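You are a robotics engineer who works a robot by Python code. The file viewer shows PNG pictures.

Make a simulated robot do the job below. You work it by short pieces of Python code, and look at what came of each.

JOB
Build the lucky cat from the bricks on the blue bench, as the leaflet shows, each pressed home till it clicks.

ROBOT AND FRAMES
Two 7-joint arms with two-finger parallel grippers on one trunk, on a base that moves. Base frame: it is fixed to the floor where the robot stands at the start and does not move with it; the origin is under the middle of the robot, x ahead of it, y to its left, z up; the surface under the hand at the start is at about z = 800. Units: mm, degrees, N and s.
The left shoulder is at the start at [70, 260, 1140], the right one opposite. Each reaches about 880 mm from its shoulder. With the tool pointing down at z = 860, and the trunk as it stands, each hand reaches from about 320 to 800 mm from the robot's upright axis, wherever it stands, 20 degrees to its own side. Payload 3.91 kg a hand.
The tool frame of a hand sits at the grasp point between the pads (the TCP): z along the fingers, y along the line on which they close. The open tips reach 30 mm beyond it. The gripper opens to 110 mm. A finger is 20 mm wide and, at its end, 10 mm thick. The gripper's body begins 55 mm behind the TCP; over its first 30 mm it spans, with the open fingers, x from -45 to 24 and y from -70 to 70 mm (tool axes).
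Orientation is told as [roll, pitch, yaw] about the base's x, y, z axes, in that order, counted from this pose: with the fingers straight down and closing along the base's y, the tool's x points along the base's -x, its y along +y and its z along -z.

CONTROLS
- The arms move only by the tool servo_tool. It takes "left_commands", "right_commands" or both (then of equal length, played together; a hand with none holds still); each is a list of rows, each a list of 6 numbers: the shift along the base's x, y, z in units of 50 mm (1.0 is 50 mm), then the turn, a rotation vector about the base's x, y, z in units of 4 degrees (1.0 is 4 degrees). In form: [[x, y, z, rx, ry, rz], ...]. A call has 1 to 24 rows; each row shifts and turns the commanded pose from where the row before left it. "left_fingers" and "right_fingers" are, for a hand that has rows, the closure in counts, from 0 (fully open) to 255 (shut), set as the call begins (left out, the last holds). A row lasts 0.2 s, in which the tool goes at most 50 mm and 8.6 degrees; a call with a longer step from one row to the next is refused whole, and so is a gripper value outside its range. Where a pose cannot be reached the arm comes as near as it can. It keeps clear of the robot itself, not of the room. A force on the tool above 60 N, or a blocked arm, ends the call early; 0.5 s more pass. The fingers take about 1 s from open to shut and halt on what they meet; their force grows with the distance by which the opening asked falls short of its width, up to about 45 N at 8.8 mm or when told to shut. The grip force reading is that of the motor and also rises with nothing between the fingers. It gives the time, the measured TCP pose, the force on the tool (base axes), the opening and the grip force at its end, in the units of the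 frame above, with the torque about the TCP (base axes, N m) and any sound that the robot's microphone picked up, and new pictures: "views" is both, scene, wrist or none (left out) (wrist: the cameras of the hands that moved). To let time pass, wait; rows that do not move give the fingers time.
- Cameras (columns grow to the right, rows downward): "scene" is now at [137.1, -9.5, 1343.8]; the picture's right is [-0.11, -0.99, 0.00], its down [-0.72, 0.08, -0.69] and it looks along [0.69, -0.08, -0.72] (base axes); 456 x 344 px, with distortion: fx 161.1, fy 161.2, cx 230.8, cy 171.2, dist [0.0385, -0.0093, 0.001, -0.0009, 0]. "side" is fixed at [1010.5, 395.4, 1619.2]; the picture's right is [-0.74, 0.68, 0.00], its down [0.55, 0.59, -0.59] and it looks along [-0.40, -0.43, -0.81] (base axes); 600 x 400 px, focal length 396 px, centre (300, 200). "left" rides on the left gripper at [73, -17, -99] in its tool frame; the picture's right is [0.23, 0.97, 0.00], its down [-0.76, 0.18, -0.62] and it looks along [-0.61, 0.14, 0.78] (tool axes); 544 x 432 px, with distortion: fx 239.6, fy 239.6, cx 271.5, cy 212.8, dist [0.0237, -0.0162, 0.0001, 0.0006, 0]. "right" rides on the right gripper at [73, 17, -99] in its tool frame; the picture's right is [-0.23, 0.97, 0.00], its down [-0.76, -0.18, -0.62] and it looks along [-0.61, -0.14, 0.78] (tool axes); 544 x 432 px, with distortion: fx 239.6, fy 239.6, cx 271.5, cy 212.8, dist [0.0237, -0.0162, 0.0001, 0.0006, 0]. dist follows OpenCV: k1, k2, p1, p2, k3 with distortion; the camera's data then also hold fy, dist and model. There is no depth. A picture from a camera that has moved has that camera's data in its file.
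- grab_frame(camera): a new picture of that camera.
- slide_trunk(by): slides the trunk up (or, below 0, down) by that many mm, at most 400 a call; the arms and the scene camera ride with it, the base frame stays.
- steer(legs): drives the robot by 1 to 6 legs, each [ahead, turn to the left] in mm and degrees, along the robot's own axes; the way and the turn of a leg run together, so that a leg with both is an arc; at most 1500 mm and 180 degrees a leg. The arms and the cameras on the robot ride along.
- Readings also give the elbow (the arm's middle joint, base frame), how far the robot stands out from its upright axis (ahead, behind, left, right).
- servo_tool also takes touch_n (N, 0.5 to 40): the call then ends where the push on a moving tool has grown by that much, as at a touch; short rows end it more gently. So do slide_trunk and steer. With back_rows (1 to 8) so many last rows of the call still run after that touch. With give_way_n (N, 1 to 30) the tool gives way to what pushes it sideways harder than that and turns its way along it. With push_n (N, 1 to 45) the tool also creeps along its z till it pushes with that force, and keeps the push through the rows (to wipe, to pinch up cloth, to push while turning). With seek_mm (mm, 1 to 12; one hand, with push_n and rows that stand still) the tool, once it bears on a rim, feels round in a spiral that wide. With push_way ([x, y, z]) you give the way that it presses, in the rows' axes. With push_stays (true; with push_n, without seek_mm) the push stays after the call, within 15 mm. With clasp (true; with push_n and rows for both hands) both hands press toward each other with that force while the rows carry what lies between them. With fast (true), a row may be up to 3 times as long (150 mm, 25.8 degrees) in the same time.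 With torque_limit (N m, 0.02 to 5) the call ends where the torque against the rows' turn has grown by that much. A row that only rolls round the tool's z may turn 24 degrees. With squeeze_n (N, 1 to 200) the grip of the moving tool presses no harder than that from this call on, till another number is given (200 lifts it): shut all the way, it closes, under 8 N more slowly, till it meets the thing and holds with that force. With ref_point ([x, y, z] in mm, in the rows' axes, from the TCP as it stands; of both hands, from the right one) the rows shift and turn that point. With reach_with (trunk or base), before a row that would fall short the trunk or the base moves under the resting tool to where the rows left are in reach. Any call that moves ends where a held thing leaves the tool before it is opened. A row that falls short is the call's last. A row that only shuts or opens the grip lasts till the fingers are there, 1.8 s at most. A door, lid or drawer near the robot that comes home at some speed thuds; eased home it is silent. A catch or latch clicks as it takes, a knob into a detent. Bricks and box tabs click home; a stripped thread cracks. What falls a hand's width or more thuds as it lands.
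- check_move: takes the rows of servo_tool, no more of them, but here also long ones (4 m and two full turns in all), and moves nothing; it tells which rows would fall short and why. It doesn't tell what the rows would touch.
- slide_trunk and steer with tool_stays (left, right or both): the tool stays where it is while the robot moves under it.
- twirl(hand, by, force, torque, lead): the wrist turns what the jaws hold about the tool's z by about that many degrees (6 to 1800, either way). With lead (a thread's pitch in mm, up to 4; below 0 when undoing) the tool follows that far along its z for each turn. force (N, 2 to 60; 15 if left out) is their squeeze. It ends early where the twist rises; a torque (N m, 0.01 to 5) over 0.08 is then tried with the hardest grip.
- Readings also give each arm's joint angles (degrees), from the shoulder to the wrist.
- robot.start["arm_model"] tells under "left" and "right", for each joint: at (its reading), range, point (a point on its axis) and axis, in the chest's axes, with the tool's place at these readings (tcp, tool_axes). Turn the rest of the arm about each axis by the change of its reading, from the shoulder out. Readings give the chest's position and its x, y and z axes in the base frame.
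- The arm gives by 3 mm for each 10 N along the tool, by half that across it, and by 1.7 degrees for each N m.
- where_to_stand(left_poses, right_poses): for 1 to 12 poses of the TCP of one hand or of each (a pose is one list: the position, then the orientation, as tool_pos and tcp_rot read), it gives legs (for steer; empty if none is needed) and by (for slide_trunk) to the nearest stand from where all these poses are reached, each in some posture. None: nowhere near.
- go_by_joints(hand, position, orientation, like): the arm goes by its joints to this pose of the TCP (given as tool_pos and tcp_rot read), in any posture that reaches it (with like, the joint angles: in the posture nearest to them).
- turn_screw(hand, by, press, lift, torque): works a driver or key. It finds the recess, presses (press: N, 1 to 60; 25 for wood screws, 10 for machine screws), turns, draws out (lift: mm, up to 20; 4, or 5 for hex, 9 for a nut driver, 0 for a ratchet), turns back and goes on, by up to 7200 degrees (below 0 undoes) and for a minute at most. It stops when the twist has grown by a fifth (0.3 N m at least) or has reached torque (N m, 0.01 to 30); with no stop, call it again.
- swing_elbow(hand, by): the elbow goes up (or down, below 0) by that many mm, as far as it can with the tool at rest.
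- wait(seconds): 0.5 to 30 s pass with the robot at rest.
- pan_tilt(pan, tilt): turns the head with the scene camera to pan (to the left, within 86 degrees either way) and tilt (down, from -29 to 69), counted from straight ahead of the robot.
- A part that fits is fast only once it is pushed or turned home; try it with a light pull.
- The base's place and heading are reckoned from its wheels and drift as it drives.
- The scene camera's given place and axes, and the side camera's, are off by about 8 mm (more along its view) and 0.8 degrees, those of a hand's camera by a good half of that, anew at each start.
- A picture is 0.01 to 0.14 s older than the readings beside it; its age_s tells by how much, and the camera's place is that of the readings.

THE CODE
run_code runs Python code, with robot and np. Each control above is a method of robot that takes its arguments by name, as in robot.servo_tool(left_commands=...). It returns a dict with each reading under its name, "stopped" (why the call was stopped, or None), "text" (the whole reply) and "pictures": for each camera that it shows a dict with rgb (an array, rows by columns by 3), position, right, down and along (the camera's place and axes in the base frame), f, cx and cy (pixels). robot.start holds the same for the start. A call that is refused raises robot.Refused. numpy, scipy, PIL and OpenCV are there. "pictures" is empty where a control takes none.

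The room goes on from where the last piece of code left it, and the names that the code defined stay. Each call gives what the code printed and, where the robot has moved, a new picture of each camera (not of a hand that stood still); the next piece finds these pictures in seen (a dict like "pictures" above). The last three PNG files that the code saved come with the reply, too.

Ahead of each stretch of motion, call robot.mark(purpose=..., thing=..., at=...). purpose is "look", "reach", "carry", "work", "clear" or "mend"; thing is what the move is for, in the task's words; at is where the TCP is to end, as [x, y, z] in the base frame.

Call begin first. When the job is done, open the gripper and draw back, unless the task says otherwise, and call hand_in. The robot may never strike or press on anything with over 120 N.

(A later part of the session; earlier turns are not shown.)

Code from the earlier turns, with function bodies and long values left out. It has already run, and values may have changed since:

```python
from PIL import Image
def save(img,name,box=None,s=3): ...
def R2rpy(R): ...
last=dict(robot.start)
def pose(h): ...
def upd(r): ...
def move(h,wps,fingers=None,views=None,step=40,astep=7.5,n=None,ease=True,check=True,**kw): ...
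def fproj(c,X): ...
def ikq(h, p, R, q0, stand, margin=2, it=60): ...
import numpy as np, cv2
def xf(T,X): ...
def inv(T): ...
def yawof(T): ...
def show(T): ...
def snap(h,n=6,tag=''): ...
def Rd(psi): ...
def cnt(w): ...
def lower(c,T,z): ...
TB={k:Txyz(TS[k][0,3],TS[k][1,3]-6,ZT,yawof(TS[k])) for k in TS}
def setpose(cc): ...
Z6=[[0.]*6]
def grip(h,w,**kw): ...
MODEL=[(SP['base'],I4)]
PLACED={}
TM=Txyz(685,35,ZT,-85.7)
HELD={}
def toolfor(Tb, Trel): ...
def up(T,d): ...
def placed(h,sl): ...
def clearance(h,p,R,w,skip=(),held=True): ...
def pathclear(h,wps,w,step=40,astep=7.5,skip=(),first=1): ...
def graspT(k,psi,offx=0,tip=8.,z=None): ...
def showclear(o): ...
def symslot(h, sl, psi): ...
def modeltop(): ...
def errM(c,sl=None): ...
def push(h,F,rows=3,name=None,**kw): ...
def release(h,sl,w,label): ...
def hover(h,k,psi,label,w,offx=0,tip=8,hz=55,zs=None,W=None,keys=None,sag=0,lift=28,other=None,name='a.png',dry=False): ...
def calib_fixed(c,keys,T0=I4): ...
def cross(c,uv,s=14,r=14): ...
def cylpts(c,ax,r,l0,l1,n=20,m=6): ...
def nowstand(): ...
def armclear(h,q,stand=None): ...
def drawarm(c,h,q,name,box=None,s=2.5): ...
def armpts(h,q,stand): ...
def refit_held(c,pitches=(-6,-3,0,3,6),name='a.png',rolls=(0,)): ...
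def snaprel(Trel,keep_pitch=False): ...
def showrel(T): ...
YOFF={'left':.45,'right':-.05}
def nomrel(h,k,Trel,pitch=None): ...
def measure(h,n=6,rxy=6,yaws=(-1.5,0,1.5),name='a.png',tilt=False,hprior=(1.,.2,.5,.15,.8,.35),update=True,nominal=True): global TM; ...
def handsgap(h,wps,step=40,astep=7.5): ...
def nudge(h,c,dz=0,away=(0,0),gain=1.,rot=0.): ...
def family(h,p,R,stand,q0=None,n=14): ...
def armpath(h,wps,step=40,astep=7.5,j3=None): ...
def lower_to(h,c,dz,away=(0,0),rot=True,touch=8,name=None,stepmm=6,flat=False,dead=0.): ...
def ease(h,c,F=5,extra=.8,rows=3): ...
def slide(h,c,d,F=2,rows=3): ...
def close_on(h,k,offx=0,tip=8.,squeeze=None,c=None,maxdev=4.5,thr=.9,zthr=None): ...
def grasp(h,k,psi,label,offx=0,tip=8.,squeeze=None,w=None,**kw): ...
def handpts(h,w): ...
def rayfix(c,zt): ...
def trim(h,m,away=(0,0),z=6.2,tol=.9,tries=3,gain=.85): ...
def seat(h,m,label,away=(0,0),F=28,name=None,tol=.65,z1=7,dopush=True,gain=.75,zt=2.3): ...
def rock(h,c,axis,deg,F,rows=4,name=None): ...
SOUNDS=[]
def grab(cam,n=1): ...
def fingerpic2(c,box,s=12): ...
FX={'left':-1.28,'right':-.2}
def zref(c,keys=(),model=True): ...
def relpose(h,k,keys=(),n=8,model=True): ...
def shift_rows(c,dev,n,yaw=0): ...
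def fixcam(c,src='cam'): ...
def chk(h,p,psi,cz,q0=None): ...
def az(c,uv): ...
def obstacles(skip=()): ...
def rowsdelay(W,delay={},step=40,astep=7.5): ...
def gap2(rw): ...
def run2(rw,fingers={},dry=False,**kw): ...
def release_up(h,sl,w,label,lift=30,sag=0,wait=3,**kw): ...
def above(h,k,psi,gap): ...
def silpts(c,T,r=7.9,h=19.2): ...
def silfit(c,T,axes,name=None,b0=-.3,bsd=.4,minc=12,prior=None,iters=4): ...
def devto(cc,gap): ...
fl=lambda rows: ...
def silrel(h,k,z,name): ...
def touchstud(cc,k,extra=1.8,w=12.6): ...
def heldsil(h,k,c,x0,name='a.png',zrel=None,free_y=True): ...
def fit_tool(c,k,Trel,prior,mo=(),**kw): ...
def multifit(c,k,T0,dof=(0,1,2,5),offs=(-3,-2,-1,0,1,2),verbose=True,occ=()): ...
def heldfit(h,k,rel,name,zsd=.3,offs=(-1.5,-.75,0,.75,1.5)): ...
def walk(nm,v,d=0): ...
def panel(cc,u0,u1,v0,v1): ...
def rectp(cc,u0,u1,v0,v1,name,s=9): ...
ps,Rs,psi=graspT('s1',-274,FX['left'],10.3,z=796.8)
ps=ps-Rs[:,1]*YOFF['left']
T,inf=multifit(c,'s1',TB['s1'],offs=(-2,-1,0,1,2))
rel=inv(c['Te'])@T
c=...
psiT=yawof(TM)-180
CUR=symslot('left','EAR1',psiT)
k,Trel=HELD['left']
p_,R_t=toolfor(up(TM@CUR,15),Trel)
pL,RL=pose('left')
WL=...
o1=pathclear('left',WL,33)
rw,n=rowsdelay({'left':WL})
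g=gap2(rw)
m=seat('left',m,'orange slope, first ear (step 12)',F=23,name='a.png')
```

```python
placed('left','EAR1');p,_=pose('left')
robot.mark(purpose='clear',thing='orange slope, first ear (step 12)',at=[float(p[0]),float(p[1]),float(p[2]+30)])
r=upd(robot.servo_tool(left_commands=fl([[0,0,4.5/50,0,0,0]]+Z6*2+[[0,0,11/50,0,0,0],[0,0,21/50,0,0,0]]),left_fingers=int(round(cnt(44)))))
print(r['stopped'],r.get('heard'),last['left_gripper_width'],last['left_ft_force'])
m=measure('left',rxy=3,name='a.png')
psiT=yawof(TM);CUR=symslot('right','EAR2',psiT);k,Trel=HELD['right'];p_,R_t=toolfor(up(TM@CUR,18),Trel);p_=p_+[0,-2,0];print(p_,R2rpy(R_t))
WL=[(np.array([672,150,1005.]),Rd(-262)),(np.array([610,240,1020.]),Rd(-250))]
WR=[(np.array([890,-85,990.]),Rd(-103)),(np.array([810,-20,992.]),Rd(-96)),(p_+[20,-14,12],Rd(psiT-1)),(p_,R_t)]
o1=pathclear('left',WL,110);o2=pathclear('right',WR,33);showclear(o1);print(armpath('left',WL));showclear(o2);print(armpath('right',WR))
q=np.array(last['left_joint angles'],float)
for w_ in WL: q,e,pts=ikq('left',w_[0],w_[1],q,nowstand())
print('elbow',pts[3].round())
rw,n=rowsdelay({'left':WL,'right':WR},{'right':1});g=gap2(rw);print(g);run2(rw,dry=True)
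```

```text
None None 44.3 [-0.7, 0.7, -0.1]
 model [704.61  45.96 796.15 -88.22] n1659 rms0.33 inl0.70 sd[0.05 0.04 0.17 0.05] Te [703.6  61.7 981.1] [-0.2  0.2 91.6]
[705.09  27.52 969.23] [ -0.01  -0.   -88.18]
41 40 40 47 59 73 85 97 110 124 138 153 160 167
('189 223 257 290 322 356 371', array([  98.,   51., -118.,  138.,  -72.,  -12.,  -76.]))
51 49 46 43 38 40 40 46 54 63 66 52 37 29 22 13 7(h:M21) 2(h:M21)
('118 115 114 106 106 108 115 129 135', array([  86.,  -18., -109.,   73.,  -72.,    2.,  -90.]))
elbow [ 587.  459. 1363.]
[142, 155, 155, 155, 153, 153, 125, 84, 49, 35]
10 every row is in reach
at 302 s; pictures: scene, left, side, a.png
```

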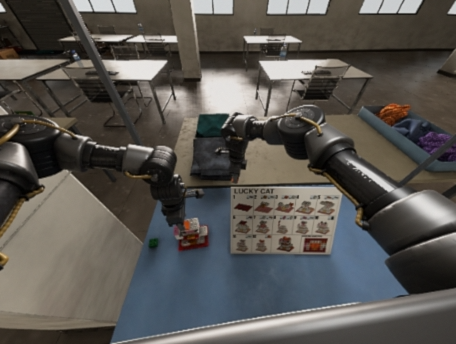

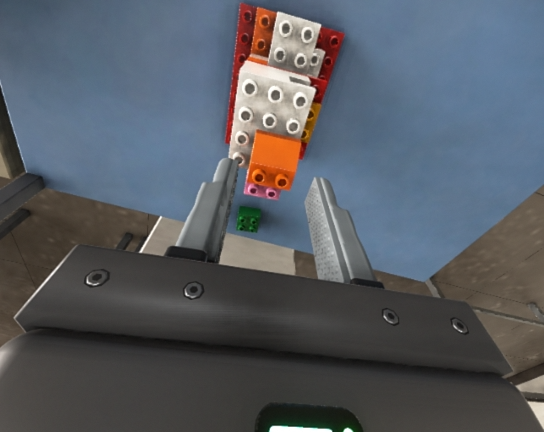

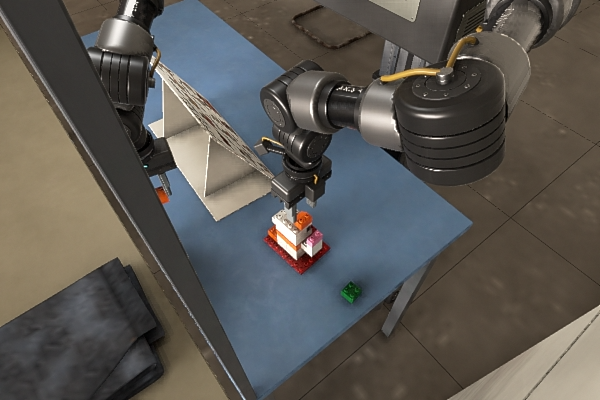

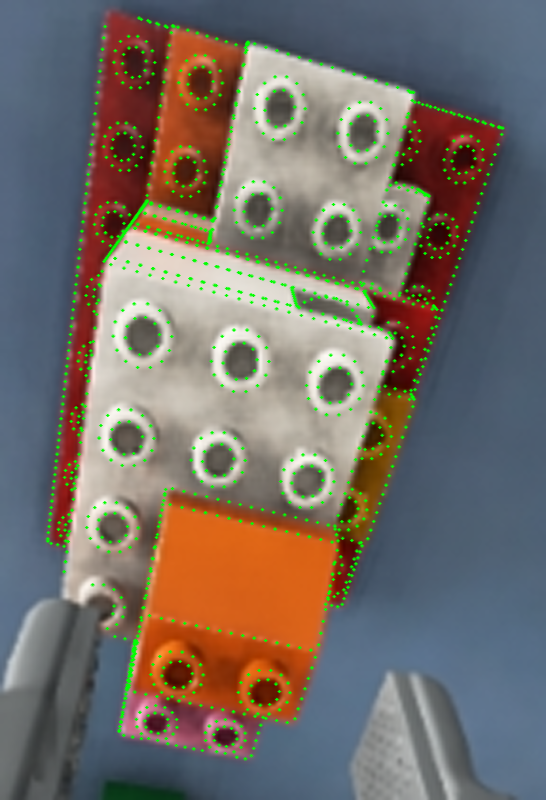

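```python
WL=[(np.array([672,150,1005.]),Rd(-280)),(np.array([612,234,1020.]),Rd(-300))]
rw,n=rowsdelay({'left':WL,'right':WR},{'right':1});g=gap2(rw);print(g)
assert min(g)>45
robot.mark(purpose='carry',thing='orange slope, second ear (step 12)',at=[float(x) for x in p_-[0,-2,18]])
r=run2(rw,fingers={'left':0});print(last['left_elbow'],last['right_gripper_width'],last['right_gripper_force'])
m=measure('right',rxy=5,name='a.png');print(errM(m))
```

```text
[143, 160, 166, 174, 176, 179, 154, 113, 76, 61]
[595.7, 450.2, 1367.3] 30.4 45.0
 held s2 [ 0.25  0.01 39.87 -0.02 -0.    0.08] n159 rms0.33 inl0.66 sd[0.11 0.12 0.1  0.12 0.15 0.26]
 model [703.34  42.55 796.74 -88.64] n1371 rms0.34 inl0.70 sd[0.05 0.05 0.23 0.07] Te [705.5  27.  968.6] [ -0.    0.1 -88.4]
[-0.76  1.74 16.76 -0.01  0.11  0.2 ]
at 304 s; pictures: scene, right, left, side, a.png
```

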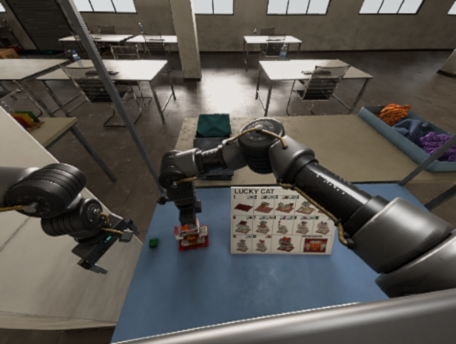

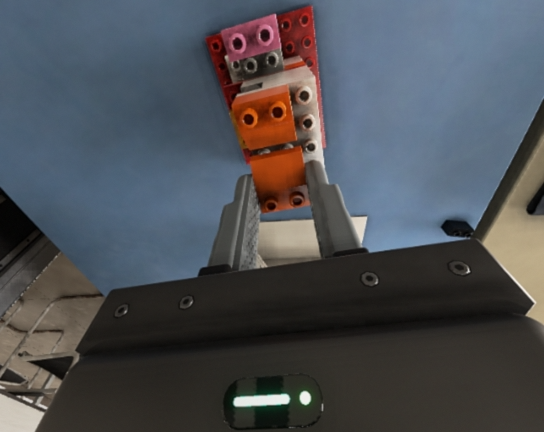

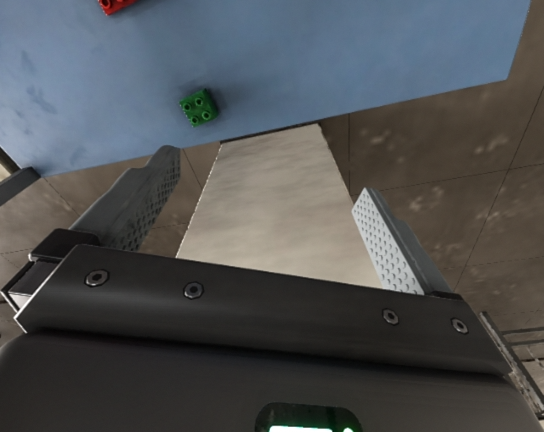

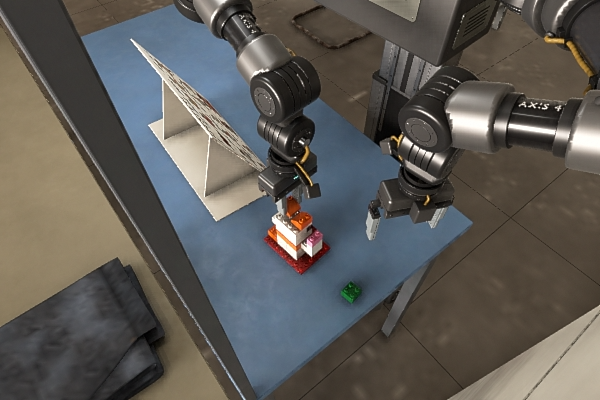

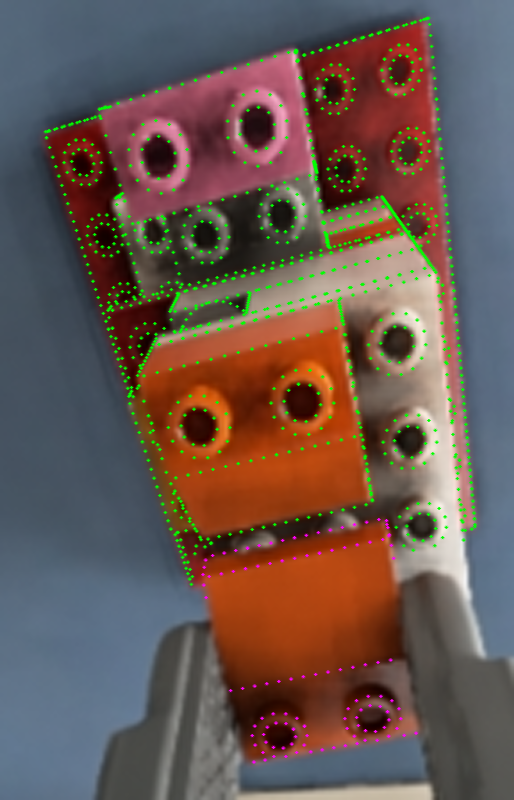

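```python
m=seat('right',m,'orange slope, second ear (step 12)',away=(1.3,0),F=23,name='a.png')
```

```text
lower: stopped None F [0.8, 0.3, -0.3] None
 held s2 [ 0.25  0.08 39.87 -0.02  0.    0.11] n168 rms0.30 inl0.71 sd[0.11 0.12 0.1  0.12 0.15 0.26]
 model [703.34  44.13 797.16 -88.32] n1244 rms0.34 inl0.66 sd[0.04 0.05 0.22 0.08] Te [703.3  25.9 959.6] [ -0.    0.3 -88.2]
err [ 1.77 -0.51  7.42 -0.01  0.29 -0.03]
lower: stopped None F [-0.1, 0.2, 0.6] None
 held s2 [ 0.27  0.07 39.86 -0.02  0.    0.11] n133 rms0.30 inl0.70 sd[0.11 0.12 0.1  0.12 0.15 0.26]
 model [704.48  44.54 798.15 -88.43] n1221 rms0.32 inl0.68 sd[0.04 0.05 0.22 0.08] Te [705.1  28.1 960.2] [  0.    0.2 -88.3]
err [-0.03  0.27  6.99  0.02  0.24 -0.02]
lower: stopped None F [0.6, 0.6, 1.7] None
 held s2 [ 0.24  0.02 39.84 -0.01  0.01  0.08] n127 rms0.28 inl0.75 sd[0.11 0.13 0.1  0.12 0.15 0.26]
 model [703.73  43.41 796.76 -88.27] n1191 rms0.33 inl0.66 sd[0.04 0.05 0.21 0.08] Te [704.3  27.2 954.9] [ -0.1   0.2 -88.3]
err [-0.15  0.06  3.11 -0.06  0.17 -0.14]
if seated in the lead-in [-0.33  0.09  3.4 ]  if on the tops [-0.91  0.19  4.3 ]
push: heard click stopped None F [0.6, -2.3, 15.1] M [-0.14, -0.07, 0.08] heard: click
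 held s2 [ 0.04  0.01 39.84 -0.01  0.01  0.05] n91 rms0.29 inl0.61 sd[0.16 0.14 0.1  0.12 0.15 0.28]
 model [703.11  42.96 796.36 -88.34] n1220 rms0.34 inl0.68 sd[0.04 0.05 0.2  0.07] Te [703.4  26.7 951. ] [  0.3   0.1 -88.4]
err [ 0.12  0.05 -0.37  0.34  0.15 -0.12]
at 308 s; pictures: scene, right, side, a.png
```

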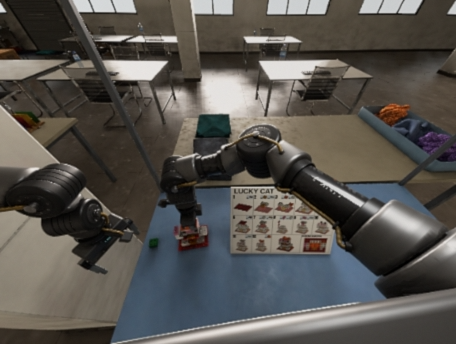

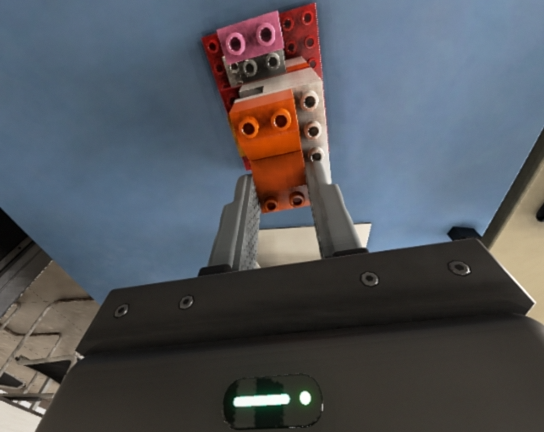

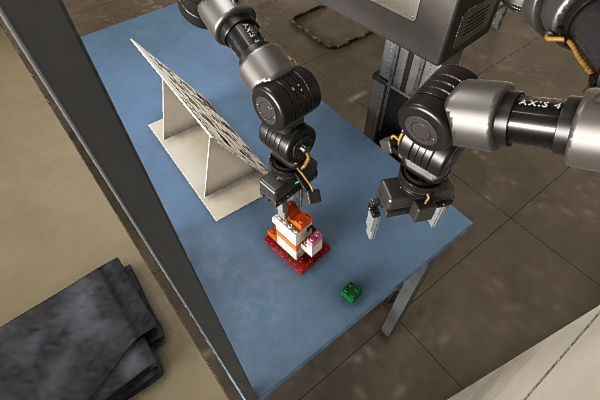

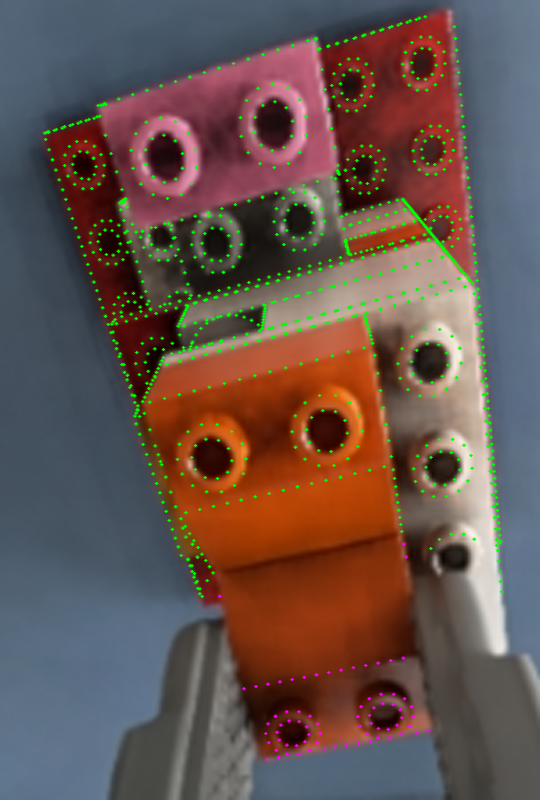

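```python
placed('right','EAR2');p,_=pose('right');goal=np.array([560,-50,1010.])
robot.mark(purpose='clear',thing='the finished lucky cat',at=[float(x) for x in goal])
r=upd(robot.servo_tool(right_commands=fl([[0,0,4./50,0,0,0]]+Z6*2+[[0,0,12/50,0,0,0],[0,0,22/50,0,0,0]]),right_fingers=int(round(cnt(44)))))
print(r['stopped'],r.get('heard'),last['right_gripper_width'],last['right_ft_force'])
m=measure('right',rxy=3,name='a.png')
WR=[(np.array([670,8,1003.]),Rd(-80)),(goal,Rd(-48))]
o2=pathclear('right',WR,110);showclear(o2);print(armpath('right',WR))
rw,n=rowsdelay({'right':WR});g=gap2(rw);print(g);run2(rw,dry=True)
```

```text
None None 44.3 [0.3, 0.1, 0.7]
 model [704.68  42.13 796.37 -88.23] n1546 rms0.35 inl0.68 sd[0.04 0.04 0.18 0.07] Te [704.8  25.2 981.7] [ -0.1   0.1 -88.3]
38 34 31 36 36 37 38 43 50 59 69 80 86 91
('144 154 161 169 180 194 200', array([  92.,  -12., -107.,  119.,  -73.,   -7.,  -92.]))
[63, 45, 40, 40, 54, 84, 98]
7 every row is in reach
at 309 s; pictures: scene, right, side, a.png
```

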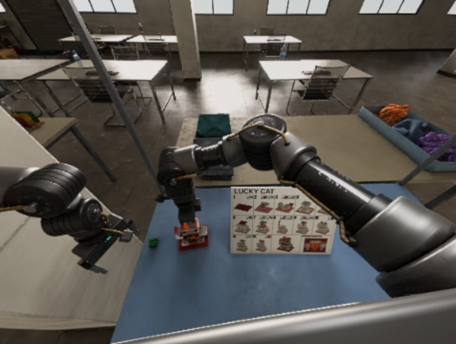

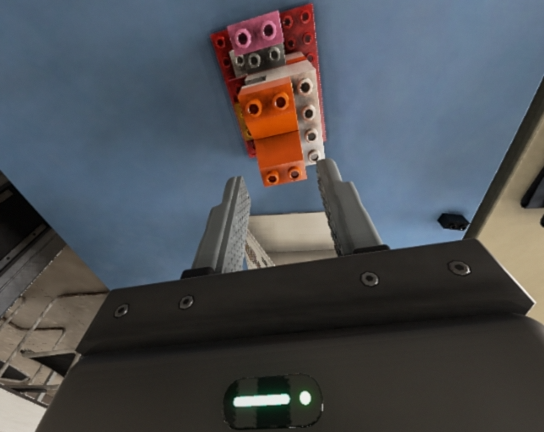

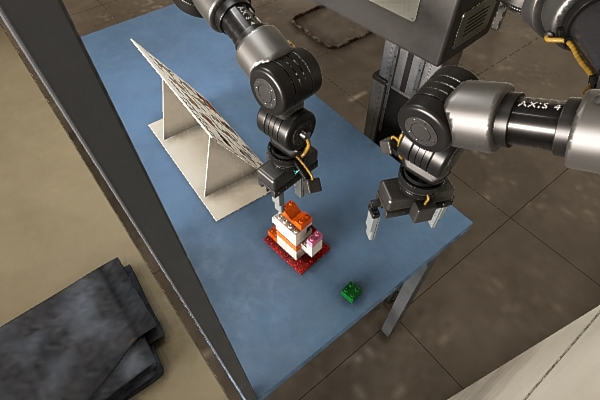

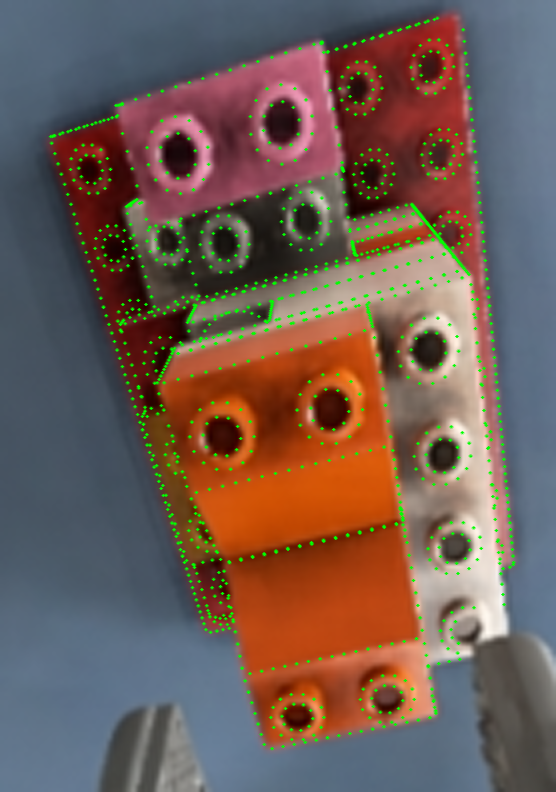

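```python
goal=np.array([550,-60,1005.]);WR=[(np.array([668,-8,1003.]),Rd(-78)),(goal,Rd(-40))]
o2=pathclear('right',WR,110);showclear(o2);rw,n=rowsdelay({'right':WR});g=gap2(rw);print(g)
assert min(g)>40 and min(x[0] for x in o2)>20
robot.mark(purpose='clear',thing='the finished lucky cat',at=[float(x) for x in goal])
r=run2(rw,fingers={'right':0});print(last['left_gripper_width'],last['right_gripper_width'],last['left_ft_force'],last['right_ft_force'])
m=measure('right',n=8,rxy=4,name='a.png',tilt=True)
uv=fproj(m,xf(TM,[0,0,60]));print(uv)
save(m,'b.png',box=(max(0,int(uv[0]-110)),max(0,int(uv[1]-110)),min(544,int(uv[0]+110)),int(uv[1]+110)),s=4.5)
cs=grab('side',8);cn=grab('scene',8)
A=Image.fromarray(cs['rgb']).crop((245,185,345,285)).resize((700,700),Image.LANCZOS);B=Image.fromarray(cn['rgb']).crop((165,205,225,265)).resize((700,700),Image.LANCZOS)
C_=Image.new('RGB',(1400,700));C_.paste(A,(0,0));C_.paste(B,(700,0));C_.save('c.png')
print(PLACED,len(MODEL),SOUNDS)
```

```text
38 35 32 35 35 36 36 39 45 52 61 70 81 92 97 103
[68, 56, 51, 49, 57, 82, 111, 117]
109.3 109.7 [0.0, -0.4, -0.6] [0.4, -0.3, 0.8]
 model [706.04  42.6  796.91 -87.95] n1911 rms0.37 inl0.65 sd[0.07 0.19 0.24 0.1 ] Te [ 549.9  -58.5 1004.9] [  0.2  -0.2 -40.2]
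  6dof [706.    42.08 796.53  -0.22  -0.44 -88.34] n1923 rms0.34 inl0.68 sd[0.12 0.19 0.34 0.11 0.06 0.11]
[457.78 130.43]
{'A': 'w24a', 'Y': 'y22', 'FL': 'w22b', 'FR': 'w22a', 'O': 'o22', 'B2': 'w23a', 'B1': 'w23b', 'ARM': 'w28', 'O4': 'o14', 'COL': 'r44', 'BELL': 'y12', 'H1': 'w23c', 'H2': 'w23d', 'PW': 'w12', 'PP': 'p2', 'NOSE': 'p1', 'HB': 'w24b', 'E1': 'k1', 'E2': 'k2', 'TOP': 'w34', 'EAR1': 's1', 'EAR2': 's2'} 23 []
at 311 s; pictures: scene, right, side, a.png, b.png, c.png
```

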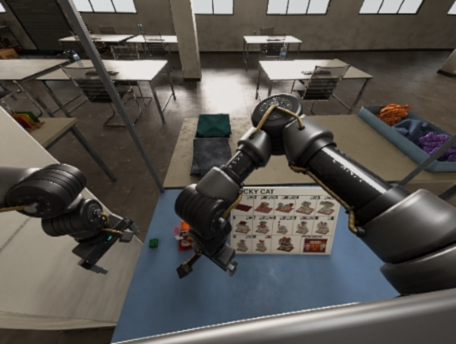

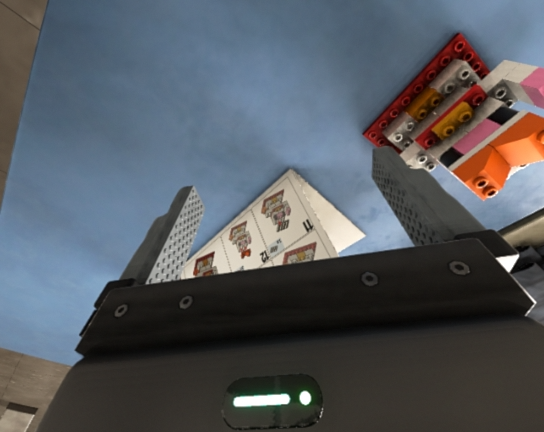

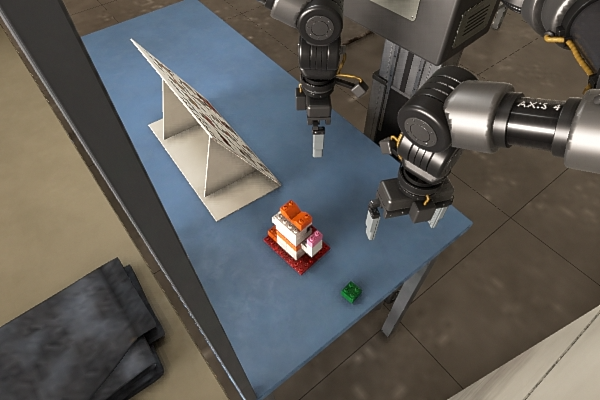

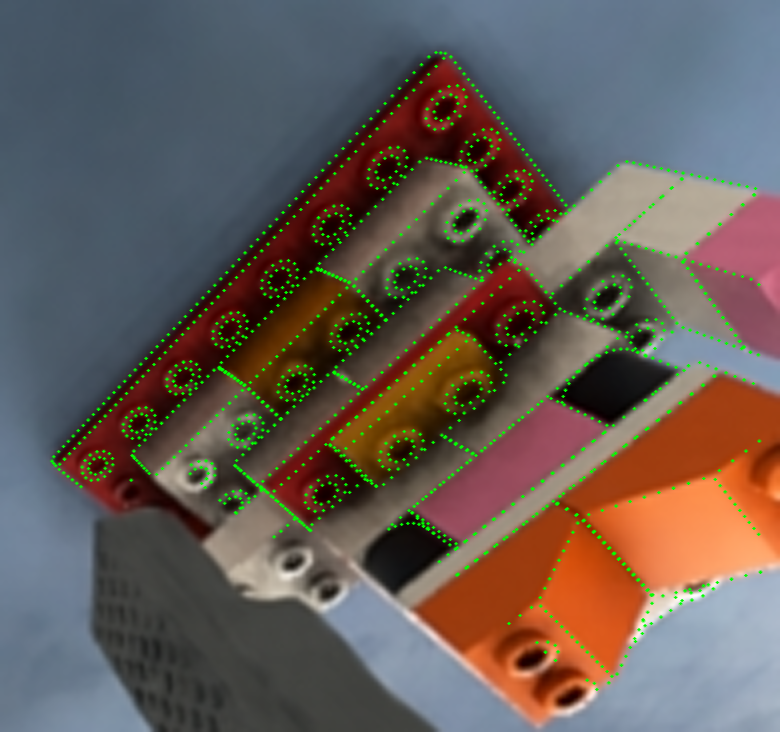

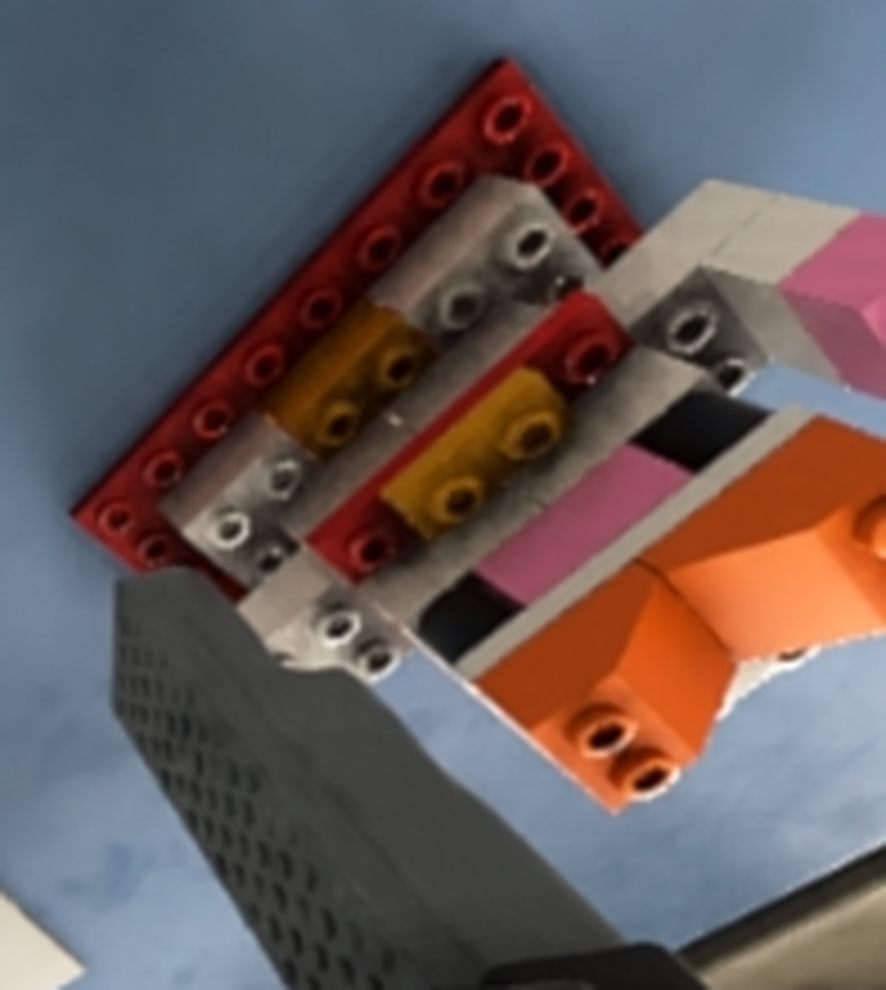

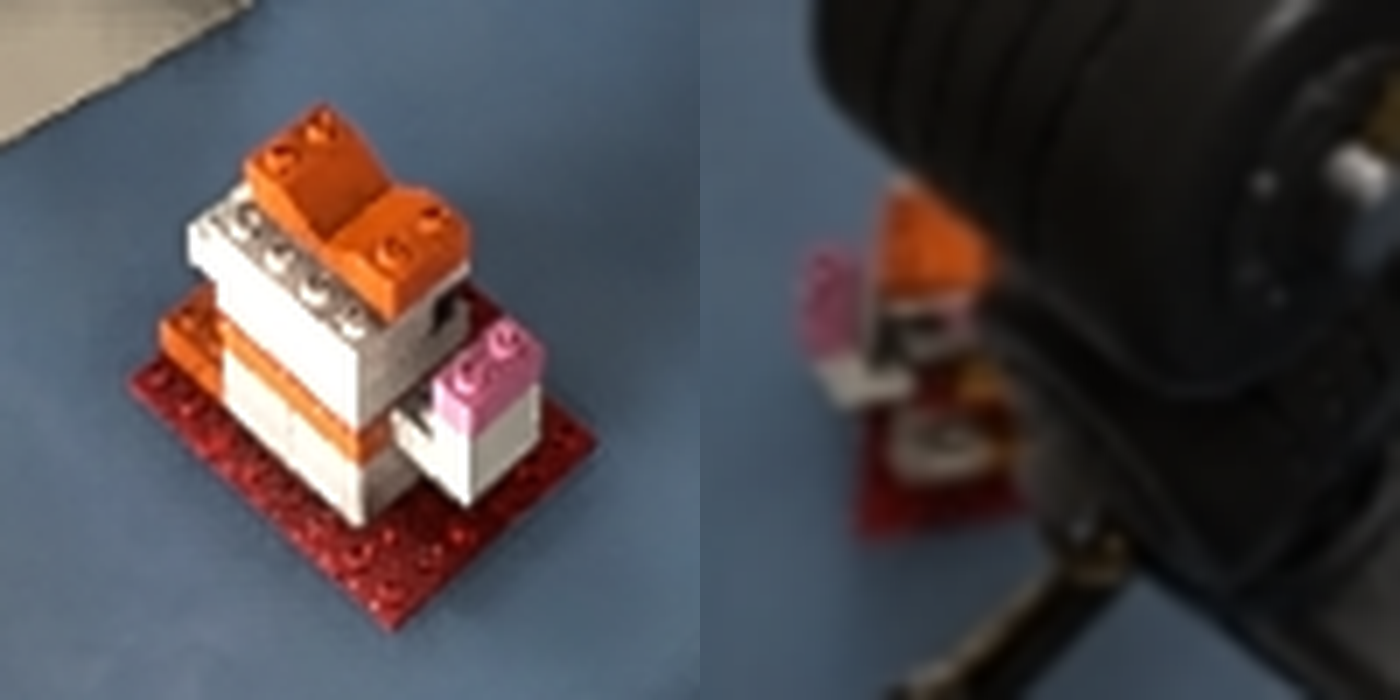

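Request:
hand_in()

```text
Handed in.
```

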